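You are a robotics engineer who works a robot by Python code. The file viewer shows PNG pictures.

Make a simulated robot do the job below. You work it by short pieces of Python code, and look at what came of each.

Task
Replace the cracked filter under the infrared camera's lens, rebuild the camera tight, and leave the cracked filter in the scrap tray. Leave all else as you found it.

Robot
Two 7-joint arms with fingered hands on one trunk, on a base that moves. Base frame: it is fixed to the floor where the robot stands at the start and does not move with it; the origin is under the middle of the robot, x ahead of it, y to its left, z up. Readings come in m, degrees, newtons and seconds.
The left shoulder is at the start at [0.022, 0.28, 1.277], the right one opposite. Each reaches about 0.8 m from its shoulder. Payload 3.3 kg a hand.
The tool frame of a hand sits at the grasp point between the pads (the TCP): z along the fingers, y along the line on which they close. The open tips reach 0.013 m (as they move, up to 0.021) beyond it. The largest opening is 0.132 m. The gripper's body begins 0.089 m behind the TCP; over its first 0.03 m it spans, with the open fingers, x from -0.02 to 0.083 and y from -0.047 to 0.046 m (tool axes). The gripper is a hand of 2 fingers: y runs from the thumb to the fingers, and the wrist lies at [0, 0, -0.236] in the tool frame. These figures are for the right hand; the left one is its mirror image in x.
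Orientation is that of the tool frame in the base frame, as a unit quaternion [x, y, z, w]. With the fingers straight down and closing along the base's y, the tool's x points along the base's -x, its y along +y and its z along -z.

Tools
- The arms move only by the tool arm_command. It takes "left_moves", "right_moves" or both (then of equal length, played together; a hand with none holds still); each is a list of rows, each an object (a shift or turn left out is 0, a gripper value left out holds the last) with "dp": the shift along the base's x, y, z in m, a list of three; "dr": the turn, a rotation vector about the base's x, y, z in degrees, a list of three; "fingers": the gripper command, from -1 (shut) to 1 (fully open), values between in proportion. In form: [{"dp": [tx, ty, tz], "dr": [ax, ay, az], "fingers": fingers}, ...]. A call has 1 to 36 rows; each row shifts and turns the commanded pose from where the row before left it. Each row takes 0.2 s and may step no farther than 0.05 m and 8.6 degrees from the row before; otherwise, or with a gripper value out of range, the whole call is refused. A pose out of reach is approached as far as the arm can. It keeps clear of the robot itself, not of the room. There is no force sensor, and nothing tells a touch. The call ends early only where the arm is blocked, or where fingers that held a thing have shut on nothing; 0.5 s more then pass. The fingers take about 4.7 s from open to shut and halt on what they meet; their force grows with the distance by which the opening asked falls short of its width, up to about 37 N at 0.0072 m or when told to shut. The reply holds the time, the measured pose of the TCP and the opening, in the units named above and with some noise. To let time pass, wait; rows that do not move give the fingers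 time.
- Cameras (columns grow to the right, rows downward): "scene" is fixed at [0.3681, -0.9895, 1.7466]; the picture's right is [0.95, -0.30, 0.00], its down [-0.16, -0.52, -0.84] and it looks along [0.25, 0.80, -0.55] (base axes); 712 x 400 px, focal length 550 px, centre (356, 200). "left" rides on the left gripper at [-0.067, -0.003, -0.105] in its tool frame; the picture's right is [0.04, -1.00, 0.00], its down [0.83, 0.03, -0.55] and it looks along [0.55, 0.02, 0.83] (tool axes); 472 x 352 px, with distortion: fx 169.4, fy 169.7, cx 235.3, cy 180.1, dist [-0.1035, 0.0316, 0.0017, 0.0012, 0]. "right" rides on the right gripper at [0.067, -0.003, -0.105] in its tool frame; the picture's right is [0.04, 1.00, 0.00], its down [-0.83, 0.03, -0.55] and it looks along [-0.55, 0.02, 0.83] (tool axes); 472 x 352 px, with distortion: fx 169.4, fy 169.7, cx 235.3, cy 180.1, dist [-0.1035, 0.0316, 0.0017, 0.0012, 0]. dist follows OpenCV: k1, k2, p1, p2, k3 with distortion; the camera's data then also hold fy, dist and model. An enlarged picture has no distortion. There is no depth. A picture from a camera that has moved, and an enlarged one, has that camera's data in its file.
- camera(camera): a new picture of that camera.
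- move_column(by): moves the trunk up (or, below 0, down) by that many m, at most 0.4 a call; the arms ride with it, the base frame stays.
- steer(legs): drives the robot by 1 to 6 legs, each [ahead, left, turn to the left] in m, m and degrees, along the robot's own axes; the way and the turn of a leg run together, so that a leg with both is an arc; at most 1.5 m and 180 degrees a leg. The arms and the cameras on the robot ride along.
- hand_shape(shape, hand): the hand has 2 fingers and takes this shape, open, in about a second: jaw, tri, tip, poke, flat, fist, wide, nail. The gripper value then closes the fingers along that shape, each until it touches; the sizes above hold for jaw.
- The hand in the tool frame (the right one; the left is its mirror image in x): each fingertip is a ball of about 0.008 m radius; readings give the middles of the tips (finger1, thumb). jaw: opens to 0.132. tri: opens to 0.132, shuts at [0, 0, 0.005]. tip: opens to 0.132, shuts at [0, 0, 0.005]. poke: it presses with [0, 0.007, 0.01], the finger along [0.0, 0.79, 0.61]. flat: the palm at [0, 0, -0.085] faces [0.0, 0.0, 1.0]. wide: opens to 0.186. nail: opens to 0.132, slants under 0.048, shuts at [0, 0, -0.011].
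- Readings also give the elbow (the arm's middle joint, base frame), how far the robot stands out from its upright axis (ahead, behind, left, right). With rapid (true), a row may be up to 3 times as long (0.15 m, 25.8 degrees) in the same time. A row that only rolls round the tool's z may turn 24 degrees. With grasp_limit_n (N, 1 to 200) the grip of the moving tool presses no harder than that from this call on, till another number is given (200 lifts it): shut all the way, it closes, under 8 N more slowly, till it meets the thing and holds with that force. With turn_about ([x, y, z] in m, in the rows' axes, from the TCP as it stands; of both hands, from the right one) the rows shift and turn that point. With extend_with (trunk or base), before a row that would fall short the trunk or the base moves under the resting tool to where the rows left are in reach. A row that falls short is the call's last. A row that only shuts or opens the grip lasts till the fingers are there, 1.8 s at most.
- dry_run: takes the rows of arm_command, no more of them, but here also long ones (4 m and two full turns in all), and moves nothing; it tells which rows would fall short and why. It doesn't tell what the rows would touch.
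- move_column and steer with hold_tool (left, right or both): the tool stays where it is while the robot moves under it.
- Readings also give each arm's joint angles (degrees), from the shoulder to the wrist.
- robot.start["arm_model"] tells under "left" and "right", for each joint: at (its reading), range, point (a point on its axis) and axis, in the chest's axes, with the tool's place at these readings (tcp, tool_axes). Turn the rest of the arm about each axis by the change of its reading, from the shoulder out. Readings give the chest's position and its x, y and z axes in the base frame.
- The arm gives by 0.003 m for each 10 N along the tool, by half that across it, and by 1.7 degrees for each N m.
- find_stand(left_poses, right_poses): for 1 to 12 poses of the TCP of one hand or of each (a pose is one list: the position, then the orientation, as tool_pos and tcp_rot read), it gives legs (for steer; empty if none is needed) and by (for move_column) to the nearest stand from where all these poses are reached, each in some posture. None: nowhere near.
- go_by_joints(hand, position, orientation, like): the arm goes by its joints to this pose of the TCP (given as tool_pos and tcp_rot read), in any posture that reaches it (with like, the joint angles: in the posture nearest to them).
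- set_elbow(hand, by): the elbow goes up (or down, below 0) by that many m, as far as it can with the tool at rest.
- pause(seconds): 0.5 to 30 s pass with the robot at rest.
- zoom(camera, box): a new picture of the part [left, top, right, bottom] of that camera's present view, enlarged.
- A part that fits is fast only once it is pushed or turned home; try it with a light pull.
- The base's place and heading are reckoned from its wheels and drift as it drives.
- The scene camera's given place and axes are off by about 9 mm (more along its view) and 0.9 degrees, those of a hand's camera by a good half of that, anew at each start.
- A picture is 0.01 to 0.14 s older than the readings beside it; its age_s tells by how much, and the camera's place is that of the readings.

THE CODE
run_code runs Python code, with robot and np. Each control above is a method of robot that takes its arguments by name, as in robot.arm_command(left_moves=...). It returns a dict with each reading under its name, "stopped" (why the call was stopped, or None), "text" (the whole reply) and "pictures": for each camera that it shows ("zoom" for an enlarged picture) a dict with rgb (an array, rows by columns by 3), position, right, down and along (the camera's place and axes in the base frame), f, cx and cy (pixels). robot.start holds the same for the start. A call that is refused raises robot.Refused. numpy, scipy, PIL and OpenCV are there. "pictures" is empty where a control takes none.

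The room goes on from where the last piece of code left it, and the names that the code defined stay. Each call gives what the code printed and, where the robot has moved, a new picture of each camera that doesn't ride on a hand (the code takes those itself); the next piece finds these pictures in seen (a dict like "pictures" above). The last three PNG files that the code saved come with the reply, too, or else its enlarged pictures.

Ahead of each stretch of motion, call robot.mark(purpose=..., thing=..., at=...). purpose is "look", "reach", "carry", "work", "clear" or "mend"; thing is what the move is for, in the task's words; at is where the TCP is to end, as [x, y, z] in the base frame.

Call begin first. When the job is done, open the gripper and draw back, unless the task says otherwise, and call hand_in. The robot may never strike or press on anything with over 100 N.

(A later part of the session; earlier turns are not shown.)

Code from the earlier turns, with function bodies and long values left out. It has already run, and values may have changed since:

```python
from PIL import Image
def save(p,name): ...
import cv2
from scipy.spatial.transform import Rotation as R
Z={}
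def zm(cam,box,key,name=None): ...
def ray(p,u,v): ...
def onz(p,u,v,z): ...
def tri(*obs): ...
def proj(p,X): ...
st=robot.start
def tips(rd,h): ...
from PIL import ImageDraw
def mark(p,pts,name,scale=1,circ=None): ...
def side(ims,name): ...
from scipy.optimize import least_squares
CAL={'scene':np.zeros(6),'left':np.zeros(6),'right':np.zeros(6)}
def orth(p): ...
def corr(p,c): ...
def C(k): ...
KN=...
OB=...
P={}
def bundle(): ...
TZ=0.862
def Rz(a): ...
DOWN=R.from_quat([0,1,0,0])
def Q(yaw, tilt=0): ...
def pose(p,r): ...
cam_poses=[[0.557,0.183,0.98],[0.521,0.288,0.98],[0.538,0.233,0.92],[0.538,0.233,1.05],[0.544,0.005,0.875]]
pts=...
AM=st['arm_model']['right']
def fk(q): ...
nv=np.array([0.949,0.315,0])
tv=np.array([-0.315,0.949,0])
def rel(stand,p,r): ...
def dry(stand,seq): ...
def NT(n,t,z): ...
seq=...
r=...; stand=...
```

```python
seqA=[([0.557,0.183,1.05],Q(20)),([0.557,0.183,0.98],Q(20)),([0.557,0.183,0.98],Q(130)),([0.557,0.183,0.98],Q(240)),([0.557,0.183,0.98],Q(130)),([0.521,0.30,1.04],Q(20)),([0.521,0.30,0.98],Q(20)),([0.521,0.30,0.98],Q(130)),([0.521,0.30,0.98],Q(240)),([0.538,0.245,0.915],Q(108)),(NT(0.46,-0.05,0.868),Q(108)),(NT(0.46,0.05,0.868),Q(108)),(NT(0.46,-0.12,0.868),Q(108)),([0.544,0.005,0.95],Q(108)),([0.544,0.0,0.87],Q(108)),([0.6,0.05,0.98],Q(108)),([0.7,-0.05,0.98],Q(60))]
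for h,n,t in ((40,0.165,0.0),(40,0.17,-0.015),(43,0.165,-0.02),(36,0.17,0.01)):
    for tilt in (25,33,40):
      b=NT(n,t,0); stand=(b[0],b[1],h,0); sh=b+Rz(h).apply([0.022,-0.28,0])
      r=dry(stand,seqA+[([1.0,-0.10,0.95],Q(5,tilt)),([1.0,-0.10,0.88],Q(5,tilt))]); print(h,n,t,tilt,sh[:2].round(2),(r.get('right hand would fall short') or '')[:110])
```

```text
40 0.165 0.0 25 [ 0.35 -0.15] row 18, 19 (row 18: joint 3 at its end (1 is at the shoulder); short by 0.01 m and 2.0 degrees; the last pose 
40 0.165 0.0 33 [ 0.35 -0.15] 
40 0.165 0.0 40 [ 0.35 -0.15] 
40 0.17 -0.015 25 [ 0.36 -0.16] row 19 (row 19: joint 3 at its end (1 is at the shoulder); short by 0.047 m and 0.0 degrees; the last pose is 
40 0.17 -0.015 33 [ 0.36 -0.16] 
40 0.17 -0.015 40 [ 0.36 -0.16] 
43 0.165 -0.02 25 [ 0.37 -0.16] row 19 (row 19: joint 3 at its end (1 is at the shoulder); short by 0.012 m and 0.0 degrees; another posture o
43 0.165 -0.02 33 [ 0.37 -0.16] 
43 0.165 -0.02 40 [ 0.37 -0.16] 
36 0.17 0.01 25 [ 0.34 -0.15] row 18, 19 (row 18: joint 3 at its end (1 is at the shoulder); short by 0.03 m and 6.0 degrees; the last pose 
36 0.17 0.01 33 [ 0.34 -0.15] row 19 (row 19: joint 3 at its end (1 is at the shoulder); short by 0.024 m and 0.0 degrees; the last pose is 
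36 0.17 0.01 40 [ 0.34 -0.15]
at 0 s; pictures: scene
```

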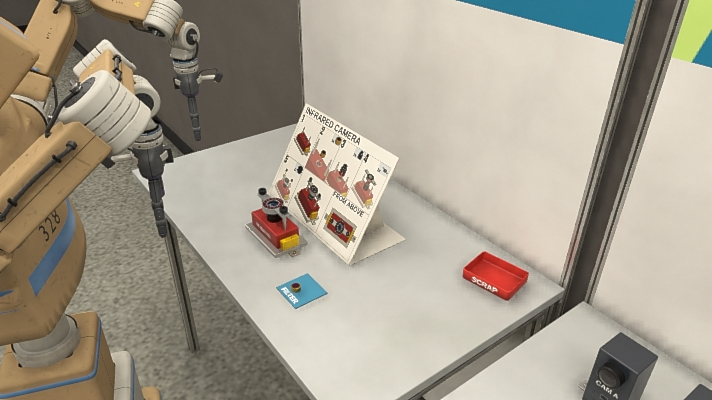

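```python
def zavg(cam,box,key,n=4):
    ps=[robot.zoom(camera=cam,box=[float(b) for b in box])['pictures']['zoom'] for _ in range(n)]
    p=dict(ps[0]); p['rgb']=np.mean([q['rgb'] for q in ps],0).round().astype(np.uint8)
    for k in('position','right','down','along'): p[k]=np.mean([q[k] for q in ps],0)
    Z[key]=p; return p
SBOX=[238,180,309,220]; SBOX2=[228,180,334,240]
zavg('scene',SBOX,'sref',6); zavg('scene',SBOX2,'sref2',6)
b=NT(0.168,-0.005,0)[:2]-np.array(st['robot x, y, heading'][:2]); th=np.radians(41)
A=np.array([[np.sin(th),-(1-np.cos(th))],[1-np.cos(th),np.sin(th)]])/th
al=np.linalg.solve(A,b); print(b,al)
e=np.array([*b,0])+Rz(41).apply(st['right_tool_pos'])
robot.mark(purpose='reach',thing='infrared camera',at=[float(v) for v in e])
rd=robot.steer(legs=[[float(al[0]),float(al[1]),41]]); print(rd['text'])
save(Z['sref'],'a.png')
def full(key,name=None):
    p=robot.camera(camera='right')['pictures']['right']; Z[key]=p
    if name: Image.fromarray(p['rgb']).resize((944,704),Image.LANCZOS).save(name)
    return p
full('rf1','b.png')
```

```text
[0.1591 0.047 ] [ 0.1691 -0.012 ]
clock: 2.7
left_tool_pos: [0.1888, 0.6133, 1.1341]
left_tcp_rot: [-0.333, 0.943, -0.001, 0.001]
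left_gripper_width: 0.1319
left_shape: jaw
left_fingertips: [[-0.0005, 0.0744, 0.0047], [0.0006, -0.075, 0.0049]]
left_joint angles: [-26.3, 145.2, 18.1, 99.2, -58.1, 42.6, -135.4]
left_elbow: [0.0037, 0.4876, 1.4831]
right_tool_pos: [0.379, 0.2265, 1.1458]
right_tcp_rot: [-0.334, 0.943, -0.002, -0.001]
right_gripper_width: 0.132
right_shape: jaw
right_fingertips: [[0.0003, 0.0737, 0.0054], [0.0004, -0.0739, 0.0052]]
right_joint angles: [126.2, -8.4, -88.4, 92.7, -83.7, 35.0, 103.5]
right_elbow: [0.487, 0.0379, 1.4448]
trunk travel left (down, up): [-0.558, 0.202]
robot x, y, heading: [0.16, 0.0506, 38.9]
stands out: [0.47, 0.308, 0.514, 0.337]
chest position: [0.1634, 0.0525, 1.2764]
chest axes: [[0.7772, 0.6291, -0.0129], [-0.6291, 0.7773, -0.0019], [0.0088, 0.0096, 0.9999]]
at 3 s; pictures: scene, a.png, b.png
```

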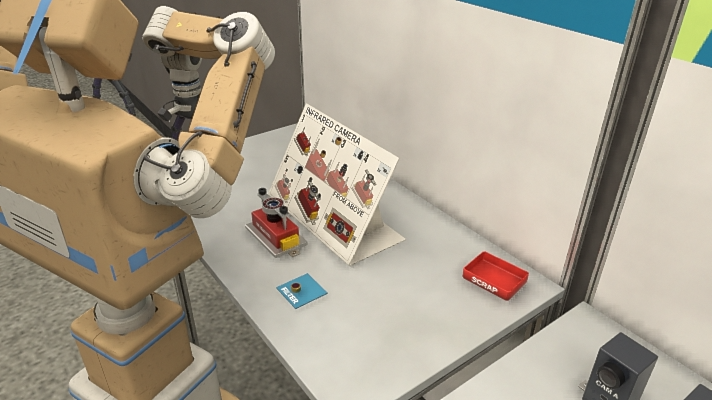

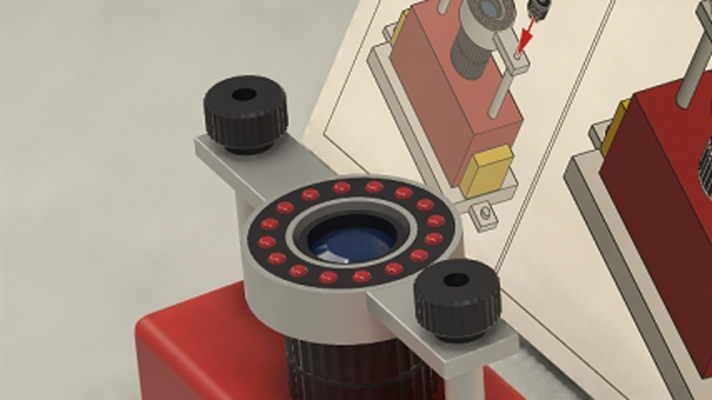

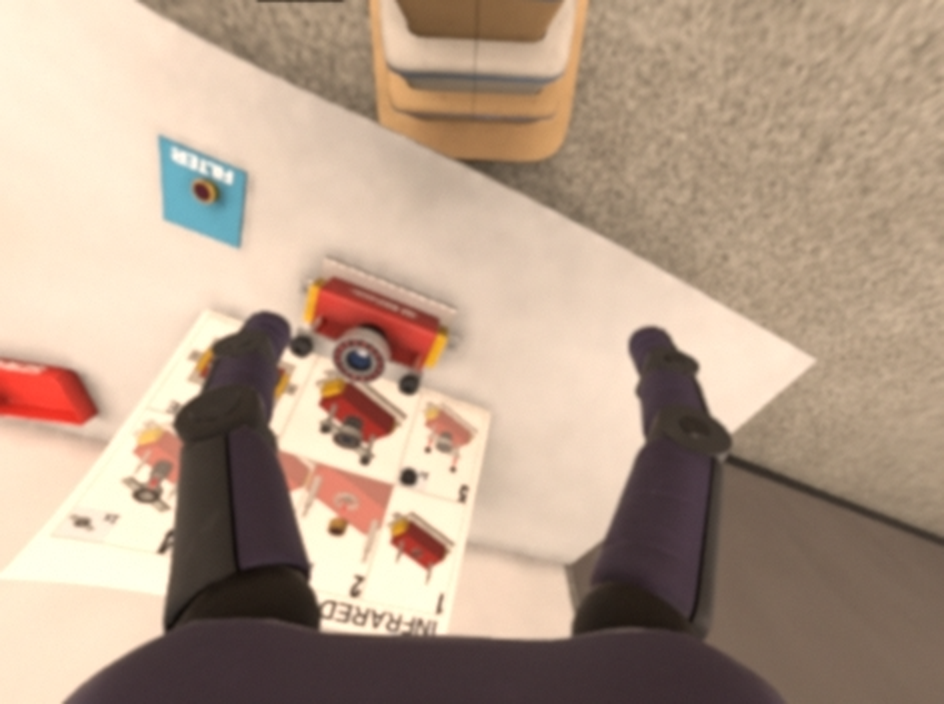

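```python
def big(p,name,s=2):
    if isinstance(p,str): p=Z[p]
    im=Image.fromarray(p['rgb']); im=im.resize((im.width*s,im.height*s),Image.BICUBIC)
    if name: im.save(name)
    return im
big(zavg('right',[138,122,238,202],'r2'),'a.png')
big(zavg('right',[70,62,135,128],'r3'),'b.png')
big(zavg('right',[130,180,260,320],'r4'),'c.png')
```

```text
at 3 s; pictures: a.png, b.png, c.png
```

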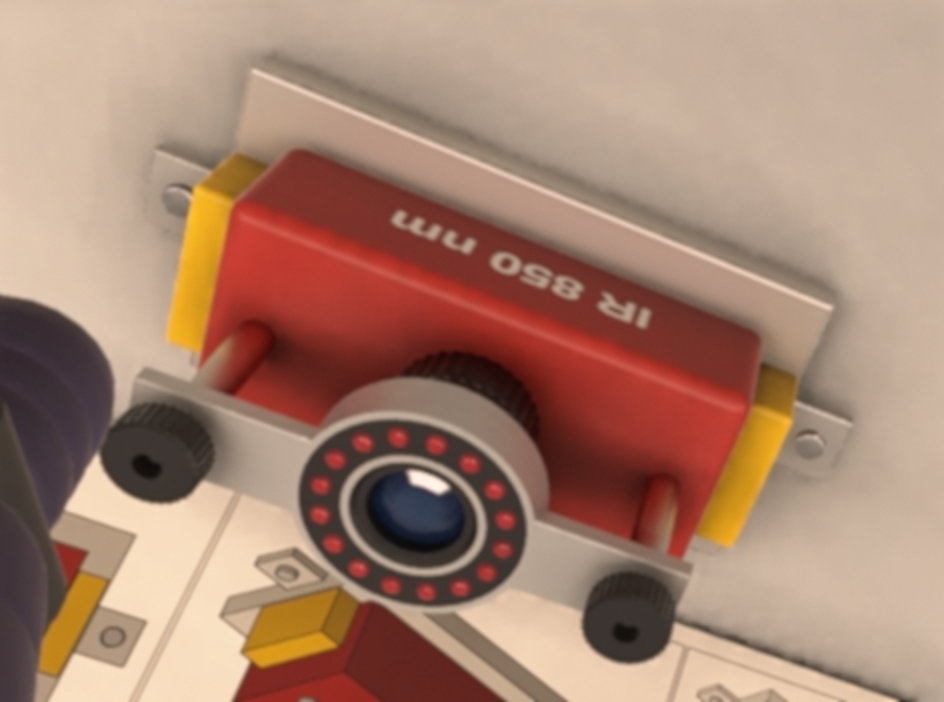

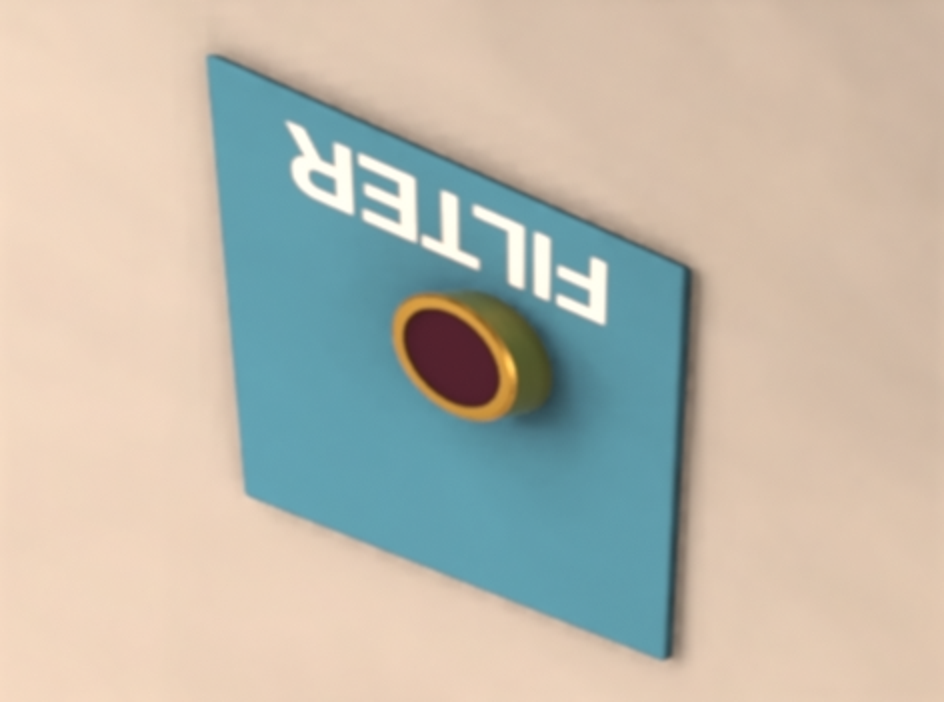

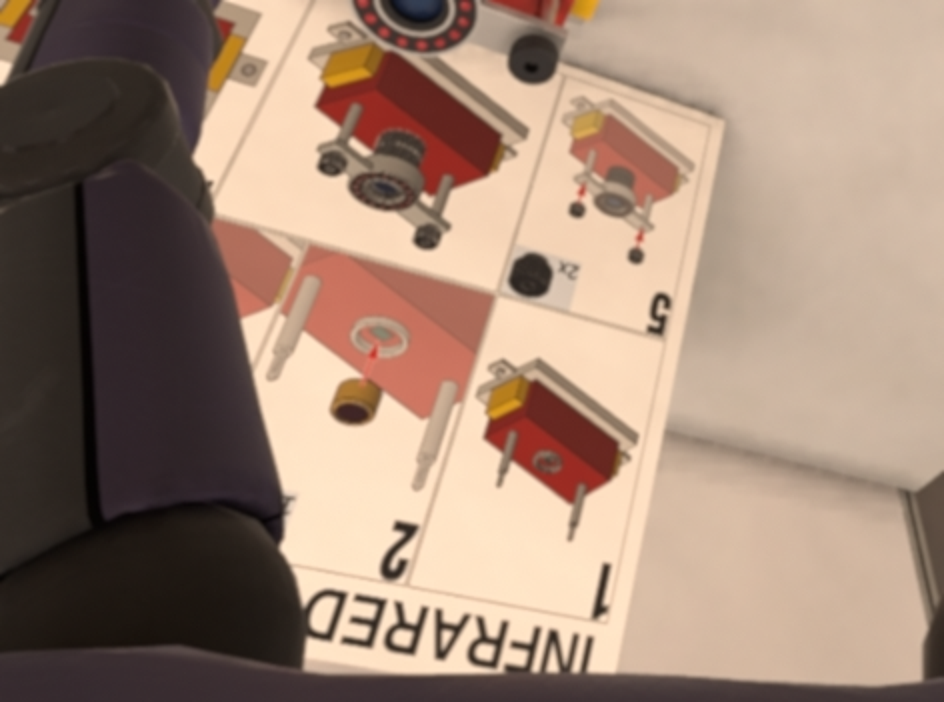

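```python
from scipy.ndimage import map_coordinates, gaussian_filter
def projN(p,X):
    d=np.asarray(X)-np.array(p['position']); w=d@p['along']
    return np.stack([p['cx']+p['f']*(d@p['right'])/w,p['cy']+p.get('fy',p['f'])*(d@p['down'])/w],-1)
def chan(p,ch):
    a=p['rgb'].astype(float)
    return a@np.array({'g':[.33,.34,.33],'red':[1,-1,0],'G':[0,1,0],'gold':[0.3,0.7,-1]}[ch])
def fitc(key,X,r,pol,w=0.0015,ch='g',arc=None,fixr=False,it=3,sg=0.8):
    p=C(key) if isinstance(key,str) else key; g=gaussian_filter(chan(p,ch),sg); X=np.array(X,float)
    an=np.radians(np.arange(0,360,4) if arc is None else np.asarray(arc))
    for i in range(it):
        rs=r+np.linspace(-w,w,41); D=np.stack([np.cos(an),np.sin(an),0*an],-1)
        uv=projN(p,X+rs[None,:,None]*D[:,None,:]); pr=map_coordinates(g,[uv[...,1],uv[...,0]],order=3,mode='nearest')
        gr=pol*np.gradient(pr,axis=1); j=gr[:,1:-1].argmax(1)+1; s=gr[np.arange(len(an)),j]
        ok=s>0.35*np.median(s); E=(X+rs[j][:,None]*D)[ok]
        so=least_squares(lambda x:np.linalg.norm(E[:,:2]-x[:2],axis=1)-(r if fixr else x[2]),[X[0],X[1],r],loss='cauchy',f_scale=0.00012,x_scale=0.001)
        X[:2]=so.x[:2]; r=so.x[2]; w=max(w*0.65,0.0006)
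    return X,r,projN(p,X),float(np.median(abs(so.fun)))
def drawc(key,circs,name=None,s=2):
    p=C(key) if isinstance(key,str) else key; im=big(p,None,s); d=ImageDraw.Draw(im); an=np.linspace(0,2*np.pi,90)
    for X,r in circs:
        for u,v in (projN(p,np.array(X)+r*np.stack([np.cos(an),np.sin(an),0*an],-1))+.5)*s-.5: d.point([u,v],fill=(0,255,0))
    if name: im.save(name)
    return im
def h2(u,v,s=2): return (u+.5)/s-.5,(v+.5)/s-.5
def addc(n,key,X,r,pol,sig=0.7,**k):
    X,r,uv,e=fitc(key,X,r,pol,**k); OB[:]=[o for o in OB if not(o[0]==n and o[1]==key)]; OB.append((n,key,uv[0],uv[1],sig)); print(n,key,X,round(r,5),uv,round(e*1000,3)); return X,r
OB[:]=[o for o in OB if not(o[0]=='nutR' and o[1]=='s0')]
addc('nutR','sref',onz(C('sref'),456,280,.9857),.003,1); addc('nutL','sref',onz(C('sref'),244,94,.9857),.003,1)
addc('ring','sref',onz(C('sref'),351,231,.975),.0255,1)
addc('nutR','r2',onz(C('r2'),*h2(147,466),.9857),.003,1); addc('nutL','r2',onz(C('r2'),*h2(626,632),.9857),.003,1)
addc('ring','r2',onz(C('r2'),*h2(413,520),.975),.0255,1)
addc('fil','r3',onz(C('r3'),*h2(452,357),.878),.008,1,ch='G'); addc('fil','r1',P['fil'],.008,1,ch='G'); addc('fil','s1',P['fil'],.008,1,ch='G')
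OB+= [('pNR','r2',*h2(251,69),1.5),('pNL','r2',*h2(832,308),1.5),('boltR','r2',*h2(178,201),1.5),('p1','r3',*h2(686,268),1.5),('p2','r3',*h2(207,55),1.5),('p3','r3',*h2(246,495),1.5),('p4','r3',*h2(666,660),1.5)]
OLD={'r0','r1','l0','rfull0'}; ODO=np.zeros(3); VIEW={}; DV={}
def bundle(verbose=True):
    global ODO
    names=sorted({o[0] for o in OB if sum(q[0]==o[0] for q in OB)>1})
    views=sorted({VIEW.get(o[1],o[1]) for o in OB if o[1][0]=='r'}); nV=len(views)
    x0=np.concatenate([CAL['scene'],CAL['left'],CAL['right'],ODO,np.zeros(6*nV)]+[P[n] if n in P else tri(*[(C(o[1]),o[2],o[3]) for o in OB if o[0]==n])[0] for n in names])
    obs=[o for o in OB if o[0] in names]
    def res(x):
        cal={'s':x[:6],'l':x[6:12],'r':x[12:18]}; od=x[18:21]; dv=dict(zip(views,x[21:21+6*nV].reshape(-1,6))); pts=dict(zip(names,x[21+6*nV:].reshape(-1,3))); cc={}
        Ro=R.from_rotvec([0,0,od[2]]).as_matrix(); to=np.array([od[0],od[1],0])
        def g(k):
            if k not in cc: cc[k]=corr(Z[k],cal[k[0]]+dv.get(VIEW.get(k,k),0))
            return cc[k]
        out=[x[:3]/0.012,x[3:6]/np.radians(1),x[6:9]/0.004,x[9:12]/np.radians(0.4),x[12:15]/0.004,x[15:18]/np.radians(0.4),od/[0.005,0.005,0.015]]
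        for v in views: out.append(dv[v]/[0.0003,0.0003,0.0003,0.001,0.001,0.001])
        for k,X,u,v,s in KN: out.append((proj(g(k),Ro.T@(X-to) if k in('sL','sR') else X)-[u,v])/s)
        for n,k,u,v,s in obs: out.append((proj(g(k),Ro@pts[n]+to if k in OLD else pts[n])-[u,v])/s)
        out.append([(pts['nutR'][2]-pts['nutL'][2])/0.0002,(pts['pNR'][2]-pts['pNL'][2])/0.0005])
        return np.concatenate(out)
    so=least_squares(res,x0,x_scale=0.01,loss='soft_l1',f_scale=2)
    CAL['scene'],CAL['left'],CAL['right'],ODO=so.x[:6],so.x[6:12],so.x[12:18],so.x[18:21]
    DV.update(dict(zip(views,so.x[21:21+6*nV].reshape(-1,6))))
    P.update(dict(zip(names,so.x[21+6*nV:].reshape(-1,3))))
    sd=np.sqrt(np.diag(np.linalg.inv(so.jac.T@so.jac)))
    if verbose:
        print('cost',round(so.cost,1),'odo',ODO)
        for k in('scene','right'): print(k,(CAL[k][:3]*1000).round(2),np.degrees(CAL[k][3:]).round(2))
        print('sd right',(sd[12:15]*1000).round(2),np.degrees(sd[15:18]).round(2))
        for n,s in zip(names,sd[21+6*nV:].reshape(-1,3)): print(n,P[n],(s*1000).round(1))
        f=so.fun[-2-2*len(obs):-2].reshape(-1,2)
        for o,e in zip(obs,f):
            if abs(e).max()>2: print('bad',o[:2],e.round(1))
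VIEW.update(r0='v0',r1='v0',r2='v1',r3='v1',r4='v1')
bundle()
```

```text
nutR sref [0.5565 0.1826 0.9857] 0.00326 [455.7532 279.4312] 0.035
nutL sref [0.5204 0.2884 0.9857] 0.0033 [243.7756  94.0361] 0.032
ring sref [0.5376 0.2292 0.975 ] 0.0269 [351.0736 231.8976] 0.057
nutR r2 [0.5599 0.1736 0.9857] 0.00299 [ 72.7667 232.842 ] 0.032
nutL r2 [0.5288 0.2791 0.9857] 0.00292 [312.1786 315.8897] 0.058
ring r2 [0.5413 0.2258 0.975 ] 0.02605 [206.2569 258.0614] 0.038
fil r3 [ 0.5417 -0.0031  0.878 ] 0.00909 [225.4258 178.8614] 0.032
fil r1 [0.5441 0.0051 0.8782] 0.00921 [248.3195 184.0047] 0.007
fil s1 [0.5435 0.0056 0.8782] 0.00936 [293.9567 170.5313] 0.031
cost 15.4 odo [-0.0023 -0.0037  0.0261]
scene [-23.7   -2.45  -2.74] [0.66 1.78 0.7 ]
right [5.71 3.26 1.69] [ 0.07 -0.12 -0.34]
sd right [1.06 0.85 1.07] [0.22 0.25 0.22]
boltR [0.5742 0.1344 0.868 ] [2.1 1.8 2.4]
fil [ 0.544  -0.0049  0.8781] [2.1 2.  2. ]
nutL [0.5296 0.2797 0.9833] [1.5 1.1 1.8]
nutR [0.5627 0.1734 0.9833] [1.7 1.3 1.8]
p1 [0.5013 0.0199 0.8636] [2.  1.9 2.1]
p2 [ 0.5277 -0.065   0.8643] [2.3 2.3 2.1]
p3 [ 0.6125 -0.0389  0.8639] [2.4 2.4 2.3]
p4 [0.5861 0.0462 0.8638] [2.2 2.  2.3]
pNL [0.4759 0.2926 0.871 ] [1.7 1.4 2.2]
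pNR [0.5252 0.1321 0.871 ] [1.9 1.6 2.2]
ring [0.5461 0.2265 0.9686] [1.6 1.2 1.9]
bad ('pNR', 'r0') [0.  2.1]
at 3 s; pictures: none, as the robot has not moved
```

```python
S={'p':np.array(rd['right_tool_pos']),'r':R.from_quat(rd['right_tcp_rot']),'yaw':39.0,'tilt':0.0,'rd':rd}
def fv(w): return float(np.clip(w/0.066-1,-1,1))
def yawof(rd):
    M=R.from_quat(rd['right_tcp_rot']).as_matrix(); return np.degrees(np.arctan2(-M[0,1],M[1,1]))
def show(rd):
    M=R.from_quat(rd['right_tcp_rot'])
    print('t',rd['clock'],'pos',rd['right_tool_pos'],'err mm',((np.array(rd['right_tool_pos'])-S['p'])*1000).round(1),'rot err',np.degrees((M*S['r'].inv()).as_rotvec()).round(2),'yaw',round(S['yaw'],1),'w',rd['right_gripper_width'],'tips',rd['right_fingertips'],'q',rd['right_joint angles'],'STOP' if rd['stopped'] else '',rd['stopped'] or '')
    if rd['stopped'] or 'short' in rd['text']: print(rd['text'])
def rows_for(poses):
    p,r=S['p'],S['r'];rows=[]
    for pp,yaw,tilt,w in poses:
        rr=Q(yaw,tilt); row={'dp':[float(v) for v in np.array(pp)-p],'dr':[float(v) for v in np.degrees((rr*r.inv()).as_rotvec())]}
        if w is not None: row['fingers']=fv(w)
        rows.append(row);p,r=np.array(pp),rr
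    return rows
def run(poses,**kw):
    for i in range(0,len(poses),36):
        ch=poses[i:i+36]; rd=robot.arm_command(right_moves=rows_for(ch),**kw)
        S.update(p=np.array(ch[-1][0],float),r=Q(ch[-1][1],ch[-1][2]),yaw=ch[-1][1],tilt=ch[-1][2],rd=rd); show(rd)
        if rd['stopped']: raise RuntimeError('stopped')
    return rd
def path(wps,v=0.035,va=8.0,w=None,wfrom=0.0,start=None,blend=0.5,nmin=2):
    """wps: (pos,yaw[,tilt]); smooth eased path with rounded corners"""
    K=[np.r_[S['p'],S['yaw'],S['tilt']] if start is None else np.r_[start[0],start[1],start[2]]]+[np.r_[q[0],q[1],q[2] if len(q)>2 else 0] for q in wps]; K=np.array(K,float)
    vs=np.broadcast_to(v,len(wps))
    L=np.array([max(np.linalg.norm(b[:3]-a[:3])/vv,np.hypot(*(b[3:]-a[3:]))/va,1e-3) for a,b,vv in zip(K,K[1:],vs)]); T=np.r_[0,np.cumsum(L)]
    n=max(int(np.ceil(T[-1]+2*blend)),nmin); out=[]
    for i in range(1,n+1):
        t=-blend+(T[-1]+2*blend)*i/n; ts=t+np.linspace(-blend,blend,21)
        k=np.array([np.interp(ts,T,K[:,j]).mean() for j in range(5)])
        out.append((k[:3],k[3],k[4],w if i/n>=wfrom else None))
    return out
def dryp(poses):
    r=robot.dry_run(right_moves=rows_for(poses)); x=r.get('right hand would fall short'); 
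    if x: print('DRY',x)
    return not x
def mk(purpose,thing,at): robot.mark(purpose=purpose,thing=thing,at=[float(v) for v in at])
def up(p,dz): return np.array(p,float)+[0,0,dz]
def atz(p,z): return np.array([p[0],p[1],z],float)
tgt=atz(P['nutR'],1.015)
pp=path([(tgt+[-0.02,0.005,0.035],-32),(tgt,-40)],w=0.044,blend=1.0)
print(len(pp))
if dryp(pp):
    mk('reach','near thumb nut of the camera',tgt); run(pp)
    full('rf2','a.png'); big(zavg('scene',[228,160,334,240],'s5',2),'b.png',1)
```

```text
13
t 6.4 pos [0.5637, 0.17, 1.0162] err mm [ 1.  -3.4  1.2] rot err [-0.19 -0.18 -0.13] yaw -40.0 w 0.0444 tips [[-0.0001, 0.0303, 0.0058], [0.0002, -0.0303, 0.0043]] q [113.8, 15.1, -114.3, 99.0, -69.0, 19.1, 161.7]
at 6 s; pictures: scene, a.png, b.png
```

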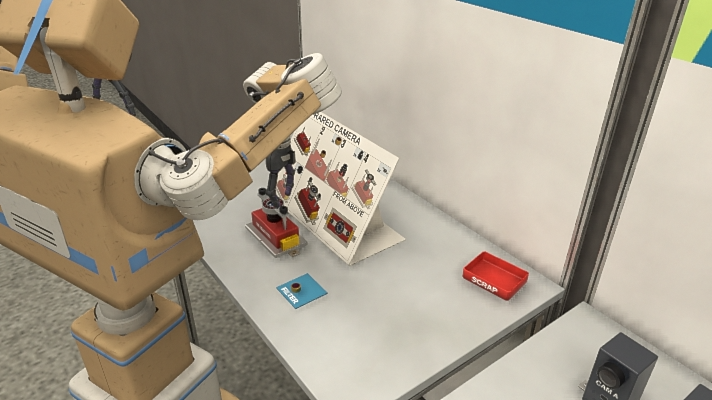

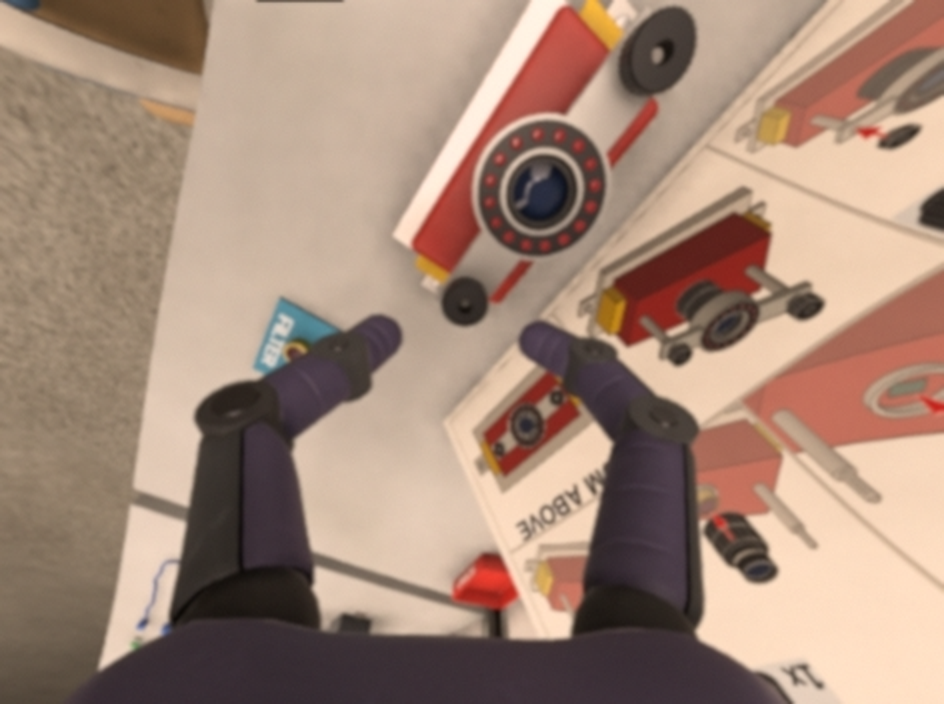

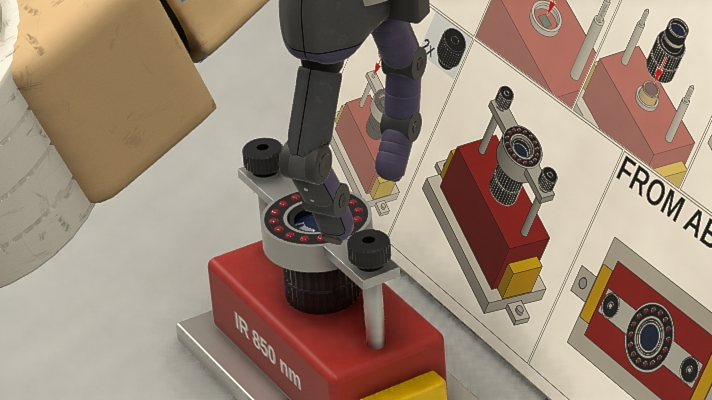

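```python
print(S['rd']['text'])
for i in range(5):
    r=robot.camera(camera='right'); p=r['pictures']['right']; print(p['position'],p['along'],p['right'],r['taken'])
zavg('right',[175,110,295,200],'r5');zavg('right',[225,50,325,135],'r6');zavg('right',[295,0,365,55],'r7')
VIEW.update(r5='v2',r6='v2',r7='v2')
drawc('r5',[(P['nutR'],.003),(P['nutR'],.011)],'a.png');drawc('r6',[(P['ring'],.0262)],'b.png');drawc('r7',[(P['nutL'],.003),(P['nutL'],.011)],'c.png')
```

```text
clock: 6.4
left_tool_pos: [0.1867, 0.6116, 1.1345]
left_tcp_rot: [-0.333, 0.943, 0.0, 0.001]
left_gripper_width: 0.1319
left_shape: jaw
left_fingertips: [[-0.0005, 0.0744, 0.0047], [0.0006, -0.075, 0.0049]]
left_joint angles: [-26.1, 145.1, 17.9, 99.3, -58.2, 42.7, -135.5]
left_elbow: [0.0077, 0.4843, 1.4829]
right_tool_pos: [0.5637, 0.17, 1.0162]
right_tcp_rot: [0.343, 0.939, -0.001, 0.002]
right_gripper_width: 0.0444
right_shape: jaw
right_fingertips: [[-0.0001, 0.0303, 0.0058], [0.0002, -0.0303, 0.0043]]
right_joint angles: [113.8, 15.1, -114.3, 99.0, -69.0, 19.1, 161.7]
right_elbow: [0.5948, -0.0297, 1.3813]
right joints allow a turn about the tool's z of: [10.0, -340.0]
trunk travel left (down, up): [-0.558, 0.202]
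robot x, y, heading: [0.1599, 0.0505, 38.9]
stands out: [0.47, 0.308, 0.514, 0.393]
chest position: [0.1633, 0.051, 1.2761]
chest axes: [[0.7774, 0.6289, -0.0131], [-0.629, 0.7774, -0.001], [0.0096, 0.009, 0.9999]]
[0.5111 0.2103 1.1218] [ 0.439  -0.3403 -0.8316] [ 0.6123  0.7906 -0.0002] 
[0.5111 0.2103 1.1218] [ 0.439  -0.3403 -0.8316] [ 0.6123  0.7906 -0.0002] 
[0.5111 0.2103 1.1218] [ 0.439  -0.3403 -0.8316] [ 0.6123  0.7906 -0.0002] 
[0.5111 0.2103 1.1218] [ 0.439  -0.3403 -0.8316] [ 0.6123  0.7906 -0.0002] 
[0.5111 0.2103 1.1218] [ 0.439  -0.3403 -0.8316] [ 0.6123  0.7906 -0.0002]
at 6 s; pictures: a.png, b.png, c.png
```

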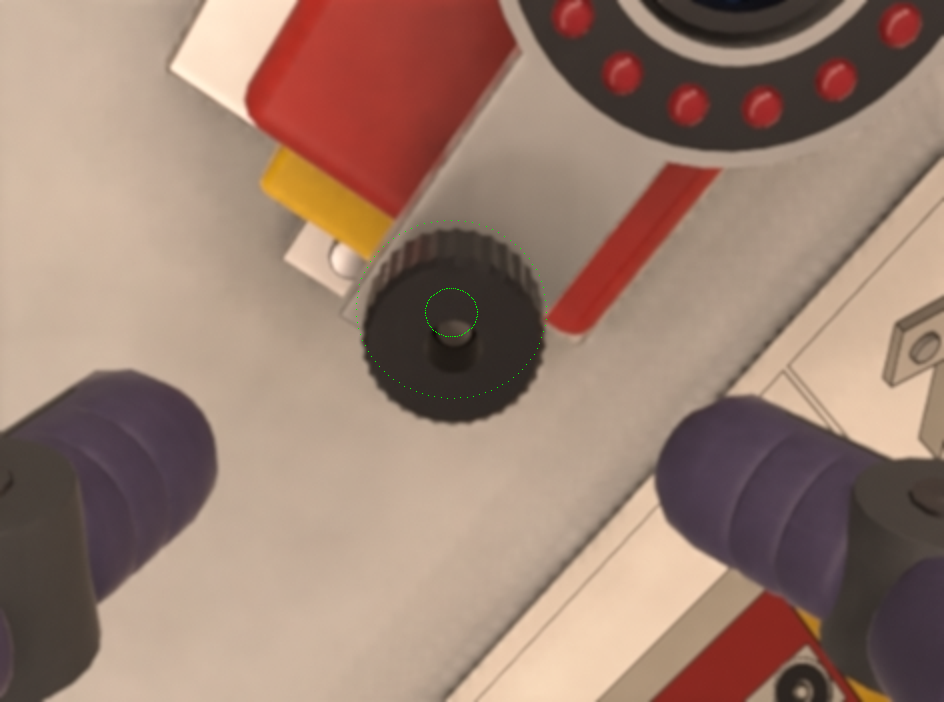

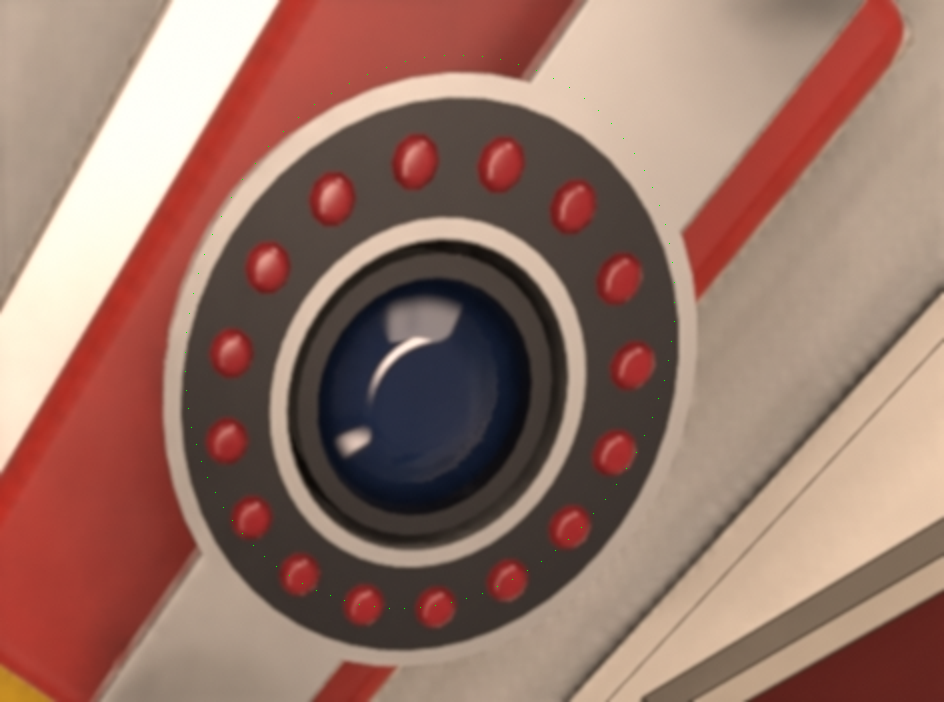

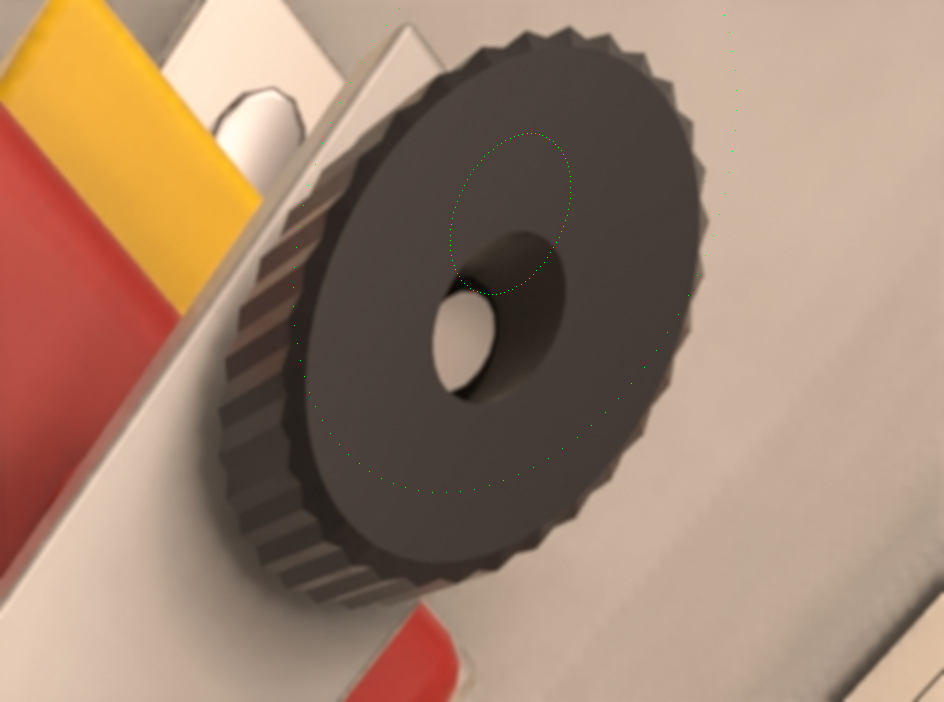

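```python
LOG=[(st,Z['rfull0']),(rd,Z['rf1']),(S['rd'],Z['rf2'])]
def mount():
    Rs=R.from_matrix([R.from_quat(a['right_tcp_rot']).as_matrix().T@orth(p) for a,p in LOG]).mean()
    off=np.array([Rs.as_matrix()@orth(p).T@(np.array(p['position'])-a['right_tool_pos']) for a,p in LOG])
    return Rs,off
Rs,off=mount(); print(Rs.as_matrix().T,off)
addc('nutR','r5',onz(C('r5'),*h2(453,346),P['nutR'][2]),.0031,1,arc=np.arange(-150,70,4),w=0.0008)
addc('nutL','r7',onz(C('r7'),*h2(499,320),P['nutR'][2]),.0031,1,arc=np.arange(-50,190,4),w=0.0008,sig=1.5)
addc('ring','r6',onz(C('r6'),*h2(428,402),P['ring'][2]),.0262,1,w=0.001)
OB+=[('pNR','r5',*h2(170,68),1.5)]
bundle()
```

```text
[[ 0.0409  0.9992 -0.0005]
 [-0.8323  0.0338 -0.5532]
 [-0.5527  0.023   0.833 ]] [[ 0.0671 -0.0048 -0.1051]
 [ 0.0659 -0.0039 -0.1041]
 [ 0.0659 -0.0031 -0.1058]]
nutR r5 [0.5665 0.1705 0.9833] 0.00289 [225.852  175.0498] 0.058
nutL r7 [0.5332 0.278  0.9833] 0.00325 [250.3538 157.9912] 0.031
ring r6 [0.5496 0.2243 0.9686] 0.02704 [212.7554 201.5314] 0.003
cost 20.2 odo [-0.0031 -0.0042  0.0282]
scene [-20.86  -1.38  -9.02] [0.7  1.79 0.73]
right [ 5.71  2.06 -0.06] [-0.2  -0.44 -0.37]
sd right [1.06 0.78 1.04] [0.14 0.19 0.17]
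boltR [0.5763 0.1316 0.8691] [1.2 1.  2. ]
fil [ 0.5458 -0.0081  0.879 ] [0.9 0.9 1.7]
nutL [0.5316 0.2779 0.9844] [0.9 0.8 1.4]
nutR [0.5647 0.1709 0.9844] [0.9 0.6 1.4]
p1 [0.503  0.017  0.8643] [1.  0.9 1.8]
p2 [ 0.5293 -0.0684  0.8652] [1.1 1.2 1.8]
p3 [ 0.6145 -0.0425  0.8652] [1.3 1.2 1.9]
p4 [0.5882 0.0431 0.8648] [1.2 1.  1.9]
pNL [0.4778 0.2909 0.8719] [1.1 1.  1.8]
pNR [0.5266 0.1296 0.872 ] [0.8 0.8 1.8]
ring [0.548  0.2245 0.9695] [0.9 0.6 1.4]
bad ('pNR', 'r0') [0.3 2. ]
at 6 s; pictures: none, as the robot has not moved
```

```python
RM=orth({'right':[0.0418,0.9991,0.0],'down':[-0.8326,0.0348,-0.5527],'along':[-0.5522,0.0228,0.8333]}); TM=np.array([0.0666,-0.0033,-0.1048])
def tool(p):
    Rt=orth(p)@RM.T; return np.array(p['position'])-Rt@TM,Rt
def fitsph(key,uv0,arc,name=None,rad=0.008,w=0.002):
    p=C(key); a=p['rgb'].astype(float); g=gaussian_filter(a.mean(2),0.8); o,d=ray(p,*uv0); L=0.13; r=rad/L
    for it in range(4):
        e1=p['right']-d*(d@p['right']);e1/=np.linalg.norm(e1);e2=np.cross(d,e1); an=np.radians(arc)
        D=np.cos(an)[:,None]*e1+np.sin(an)[:,None]*e2; rs=r+np.linspace(-w,w,61)/L
        uv=projN(p,o+d+rs[None,:,None]*D[:,None,:]); pr=map_coordinates(g,[uv[...,1],uv[...,0]],order=3,mode='nearest')
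        j=np.gradient(pr,axis=1).argmax(1); E=np.stack([np.cos(an),np.sin(an)],1)*rs[j][:,None]
        so=least_squares(lambda x:np.linalg.norm(E-x[:2],axis=1)-x[2],[0,0,r],loss='cauchy',f_scale=0.002)
        d=d+so.x[0]*e1+so.x[1]*e2;d/=np.linalg.norm(d);r=so.x[2];w*=0.8
    im=big(p,None,2);dr=ImageDraw.Draw(im)
    for t in np.linspace(0,6.28,90):
        u,v=(projN(p,o+d+r*(np.cos(t)*e1+np.sin(t)*e2))+.5)*2-.5; dr.point([u,v],fill=(0,255,0))
    return projN(p,o+d),r,im
def tipsW(key,rd):
    t,Rt=tool(Z[key]); return [t+Rt@np.array(x) for x in rd['right_fingertips']]
ims=[];newKN=[]
for key,rd_,i,uv0,arc in (('r5',S['rd'],1,h2(137,452),np.arange(-80,55,3)),('r5',S['rd'],0,h2(738,476),np.arange(125,260,3)),('rt0',st,1,(241,153),np.arange(-95,-20,3)),('rt1',st,0,(228,165),np.arange(165,275,3))):
    X=tipsW(key,rd_)[i];L=np.linalg.norm(X-C(key)['position'])
    uv,r,im=fitsph(key,uv0,arc,rad=0.008*0.13/L); print(key,uv,proj(C(key),X),r*L)
    ims.append(im.crop((int(uv[0]*2-170),int(uv[1]*2-170),int(uv[0]*2+170),int(uv[1]*2+170)))); newKN.append((key,X,uv[0],uv[1],2 if key=='r5' else 4))
side(ims,'a.png')
print(tool(Z['rf1']),tool(Z['rf2']),S['p'])
big(zavg('scene',[250,165,321,205],'s6',2),'b.png',2)
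```

```text
r5 [ 64.6665 229.5457] [ 63.9489 230.4343] 0.008479556014317203
r5 [366.4467 238.7123] [367.014  240.7047] 0.007840825523753103
rt0 [236.7094 162.1048] [247.3886 155.8431] 0.009123036844733532
rt1 [222.6956 165.6249] [219.962 169.916] 0.007860215832467637
(array([0.38  , 0.2265, 1.1452]), array([[-0.7783, -0.6279, -0.001 ],
       [-0.6279,  0.7783, -0.0037],
       [ 0.0031, -0.0023, -1.    ]])) (array([0.5644, 0.1697, 1.0172]), array([[-0.7644,  0.6448,  0.0026],
       [ 0.6448,  0.7644, -0.0021],
       [-0.0033,  0.    , -1.    ]])) [0.5627 0.1734 1.015 ]
at 6 s; pictures: a.png, b.png
```

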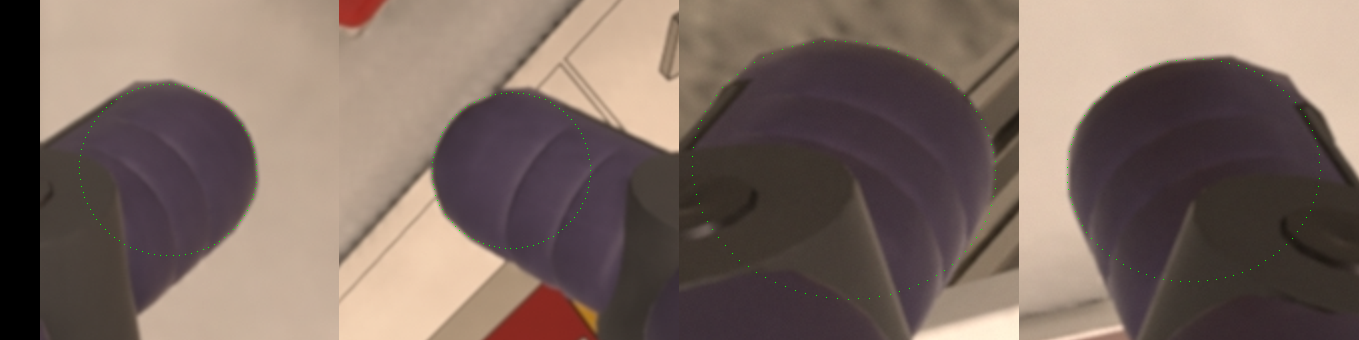

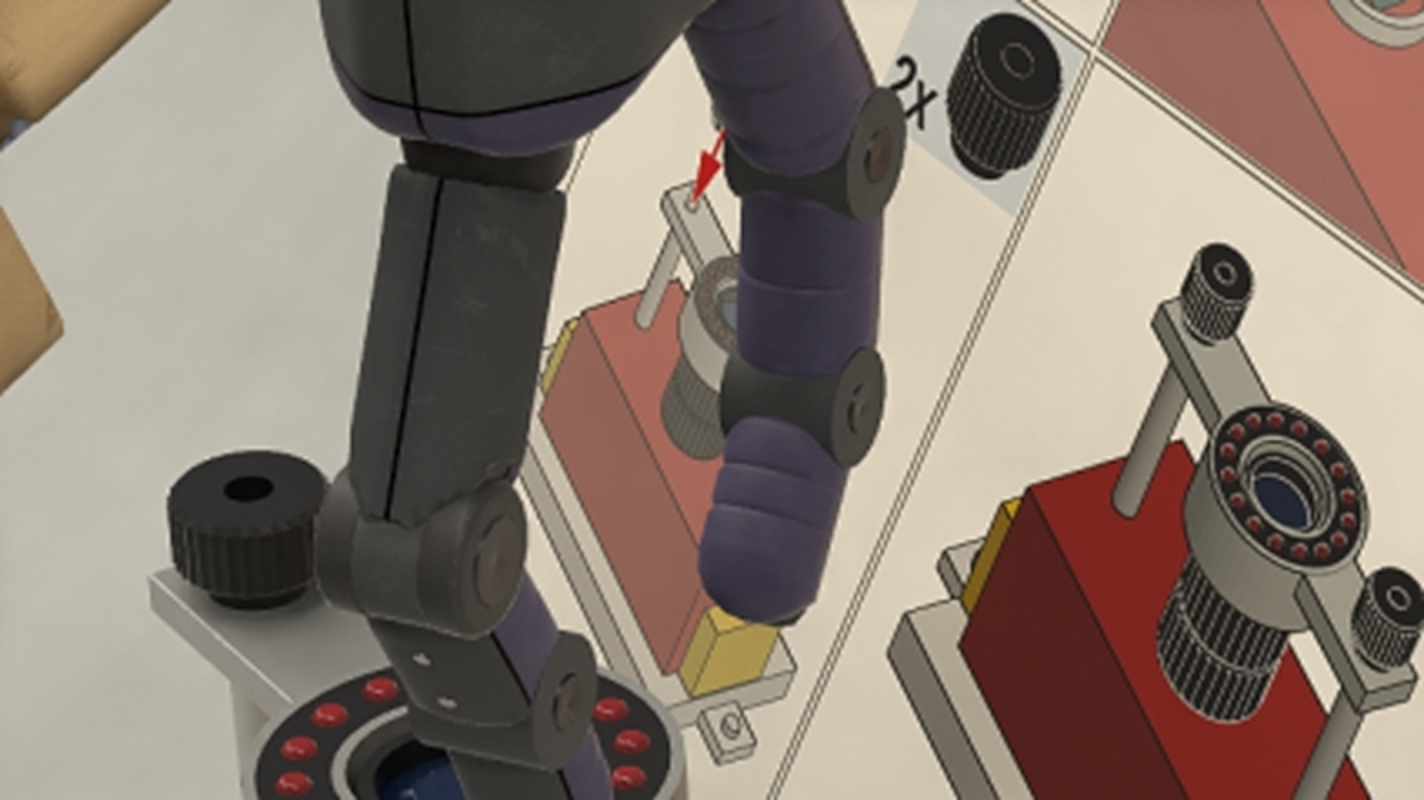

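```python
KN[:]=[k for k in KN if k[0] not in('rt0','rt1')]+[newKN[0],newKN[1],('rt0',newKN[2][1],244,154,5),newKN[3]]
X=tipsW('r5',S['rd'])[0]; print(proj(C('s6'),X),h2(762,563)); KN.append(('s6',X,*h2(762,563),2.5))
bundle()
def sync(key):
    t,Rt=tool(Z[key]); print('sync mm',((t-S['p'])*1000).round(1)); S['p']=t
sync('rf2')
def meas(key):
    t,Rt=tool(Z[key]); print('tool',t,'err',((t-S['p'])*1000).round(1),'rot',np.degrees((R.from_matrix(Rt)*S['r'].inv()).as_rotvec()).round(2)); LOG.append((S['rd'],Z[key])); return t
g=up(P['nutR'],0.0003)
mk('reach','near thumb nut of the camera',g)
run(path([(g,-40)],v=0.012,w=0.034))
GB=[190,130,275,194]
zavg('right',GB,'r8'); meas('r8'); drawc('r8',[(P['nutR'],.003),(P['nutR'],.011)],'a.png')
big(zavg('scene',SBOX,'s7',2),'b.png',1)
```

```text
[384.0985 283.234 ] (380.75, 281.25)
cost 18.3 odo [-0.0029 -0.0047  0.0291]
scene [-20.59  -1.11 -11.19] [0.69 1.81 0.82]
right [5.67 2.45 0.05] [-0.17 -0.5  -0.29]
sd right [0.56 0.45 0.52] [0.12 0.14 0.14]
boltR [0.5766 0.1311 0.8687] [0.9 0.8 1.4]
fil [ 0.5459 -0.0087  0.8786] [0.7 0.6 1.1]
nutL [0.5321 0.2778 0.9841] [0.4 0.5 0.6]
nutR [0.5651 0.1705 0.9841] [0.3 0.3 0.6]
p1 [0.5031 0.0165 0.864 ] [0.8 0.7 1.3]
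p2 [ 0.5293 -0.0691  0.8648] [0.9 0.9 1.4]
p3 [ 0.6146 -0.0433  0.8648] [1.  0.9 1.4]
p4 [0.5884 0.0424 0.8644] [0.9 0.7 1.3]
pNL [0.4782 0.2908 0.8716] [0.9 1.  1.4]
pNR [0.5268 0.1292 0.8717] [0.6 0.6 1.3]
ring [0.5485 0.2242 0.9692] [0.4 0.3 0.6]
sync mm [ 1.7 -3.7  2.2]
t 7.5 pos [0.5642, 0.1719, 0.9826] err mm [-0.9  1.4 -1.8] rot err [-0.29 -0.14 -0.13] yaw -40.0 w 0.0338 tips [[-0.0005, 0.0244, 0.0053], [0.0004, -0.0249, 0.0044]] q [109.1, 14.5, -115.8, 97.8, -67.1, 14.9, 161.3]  
tool [0.565  0.1723 0.9821] err [-0.1  1.8 -2.3] rot [-0.17 -0.19 -0.21]
at 8 s; pictures: scene, a.png, b.png
```

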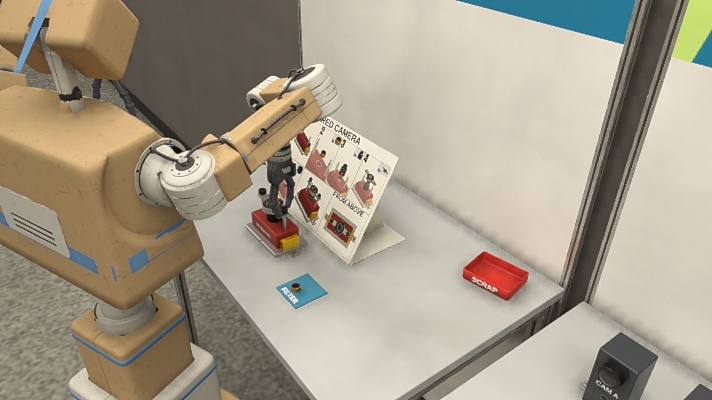

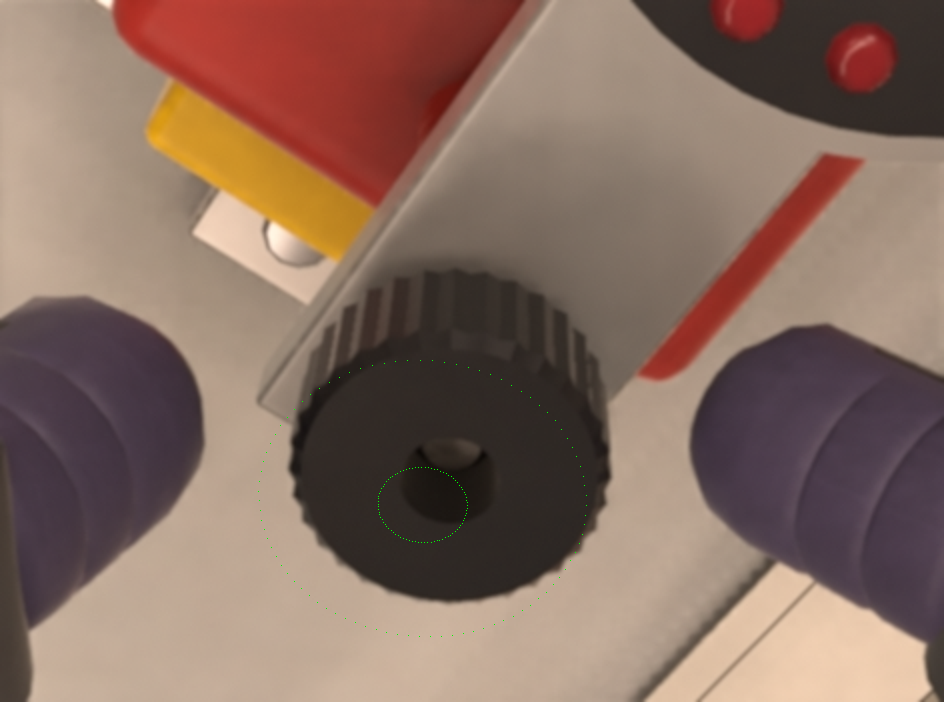

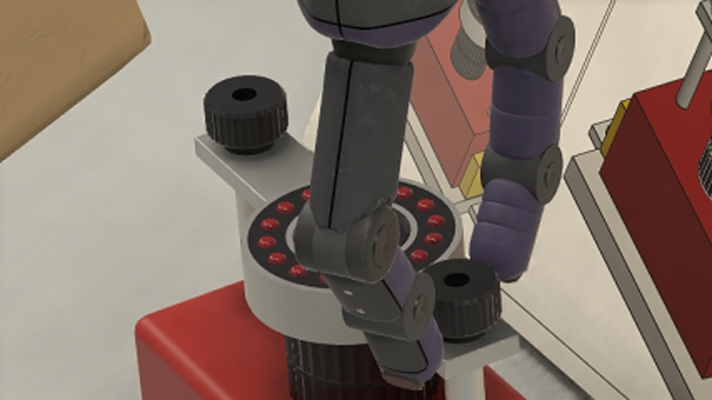

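```python
import inspect
CMD={}  # view -> commanded pose (same bookkeeping frame as S)
CMD['v1']=(np.array(rd['right_tool_pos'])+[0.0017,-0.0037,0.0022],R.from_quat(rd['right_tcp_rot'])); CMD['v2']=(tool(Z['rf2'])[0],Q(-40)); CMD['v3']=(S['p'].copy(),S['r'])
def boxof(p,X,r):
    an=np.linspace(0,6.28,24); uv=np.array([proj(p,np.array(X)+r*np.array([np.cos(a),np.sin(a),0])) for a in an]); H,W=p['rgb'].shape[:2]
    return [max(uv[:,0].min(),0),max(uv[:,1].min(),0),min(uv[:,0].max(),W),min(uv[:,1].max(),H)]
full('rf3','c.png')
zavg('right',boxof(C('rf3'),P['ring'],0.033),'r9')
VIEW.update(r8='v3',r9='v3',rf3='v3',rf2='v2',rf1='v1')
addc('nutR','r8',onz(C('r8'),*h2(449,483),P['nutR'][2]),.0031,1,arc=np.arange(-150,70,4),w=0.0008)
Xr,rr_=addc('ring','r9',P['ring'],.0262,1,w=0.003,it=5)
def leds(key,ctr,ph=None,rl=0.0215,dz=0.0005):
    p=C(key); a=p['rgb'].astype(float); m=((a[...,0]-a[...,1])>35).astype(np.uint8)
    m=cv2.morphologyEx(m,cv2.MORPH_CLOSE,np.ones((3,3),np.uint8))
    cs,_=cv2.findContours(m,cv2.RETR_LIST,cv2.CHAIN_APPROX_NONE); out=[]
    for c in cs:
        if len(c)<8: continue
        M=cv2.moments(cv2.convexHull(c)); 
        if M['m00']<10: continue
        u,v=M['m10']/M['m00'],M['m01']/M['m00']; X=onz(p,u,v,ctr[2]+dz); d=X-ctr
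        if abs(np.hypot(*d[:2])-rl)<0.0015: out.append((np.degrees(np.arctan2(d[1],d[0]))%360,np.hypot(*d[:2]),u,v,M['m00']))
    return sorted(out)
for key in('r9','r6','r2','sref'):
    o=[q for q in OB if q[0]=='ring' and q[1]==key][0]; L=leds(key,onz(C(key),o[2],o[3],P['ring'][2])); print(key,len(L),np.array([l[0] for l in L]).round(1),np.mean([l[1] for l in L]))
drawc('r9',[(Xr,rr_)],'a.png')
```

```text
nutR r8 [0.5648 0.1729 0.9841] 0.00312 [223.8618 241.6536] 0.03
ring r9 [0.5485 0.2261 0.9692] 0.02677 [236.5935 201.5559] 0.028
r9 16 [ 17.1  39.6  62.2  84.8 107.3 129.7 152.1 174.4 196.8 219.1 241.5 263.9
 286.5 309.  331.7 354.4] 0.02189064650912351
r6 17 [ 17.   39.6  62.2  84.7 107.3 129.8 152.2 174.6 196.9 208.8 219.3 241.6
 264.1 286.5 309.1 331.7 354.3] 0.022190868403600964
r2 16 [ 16.9  39.6  62.5  85.2 107.3 130.4 152.4 174.9 196.9 219.2 241.4 263.8
 286.4 309.  331.6 354.2] 0.022186855018468177
sref 16 [ 16.2  39.   61.9  84.8 107.6 130.2 152.6 175.5 197.8 219.9 242.4 264.4
 286.6 308.8 330.9 353.5] 0.022185860796343305
at 8 s; pictures: c.png, a.png
```

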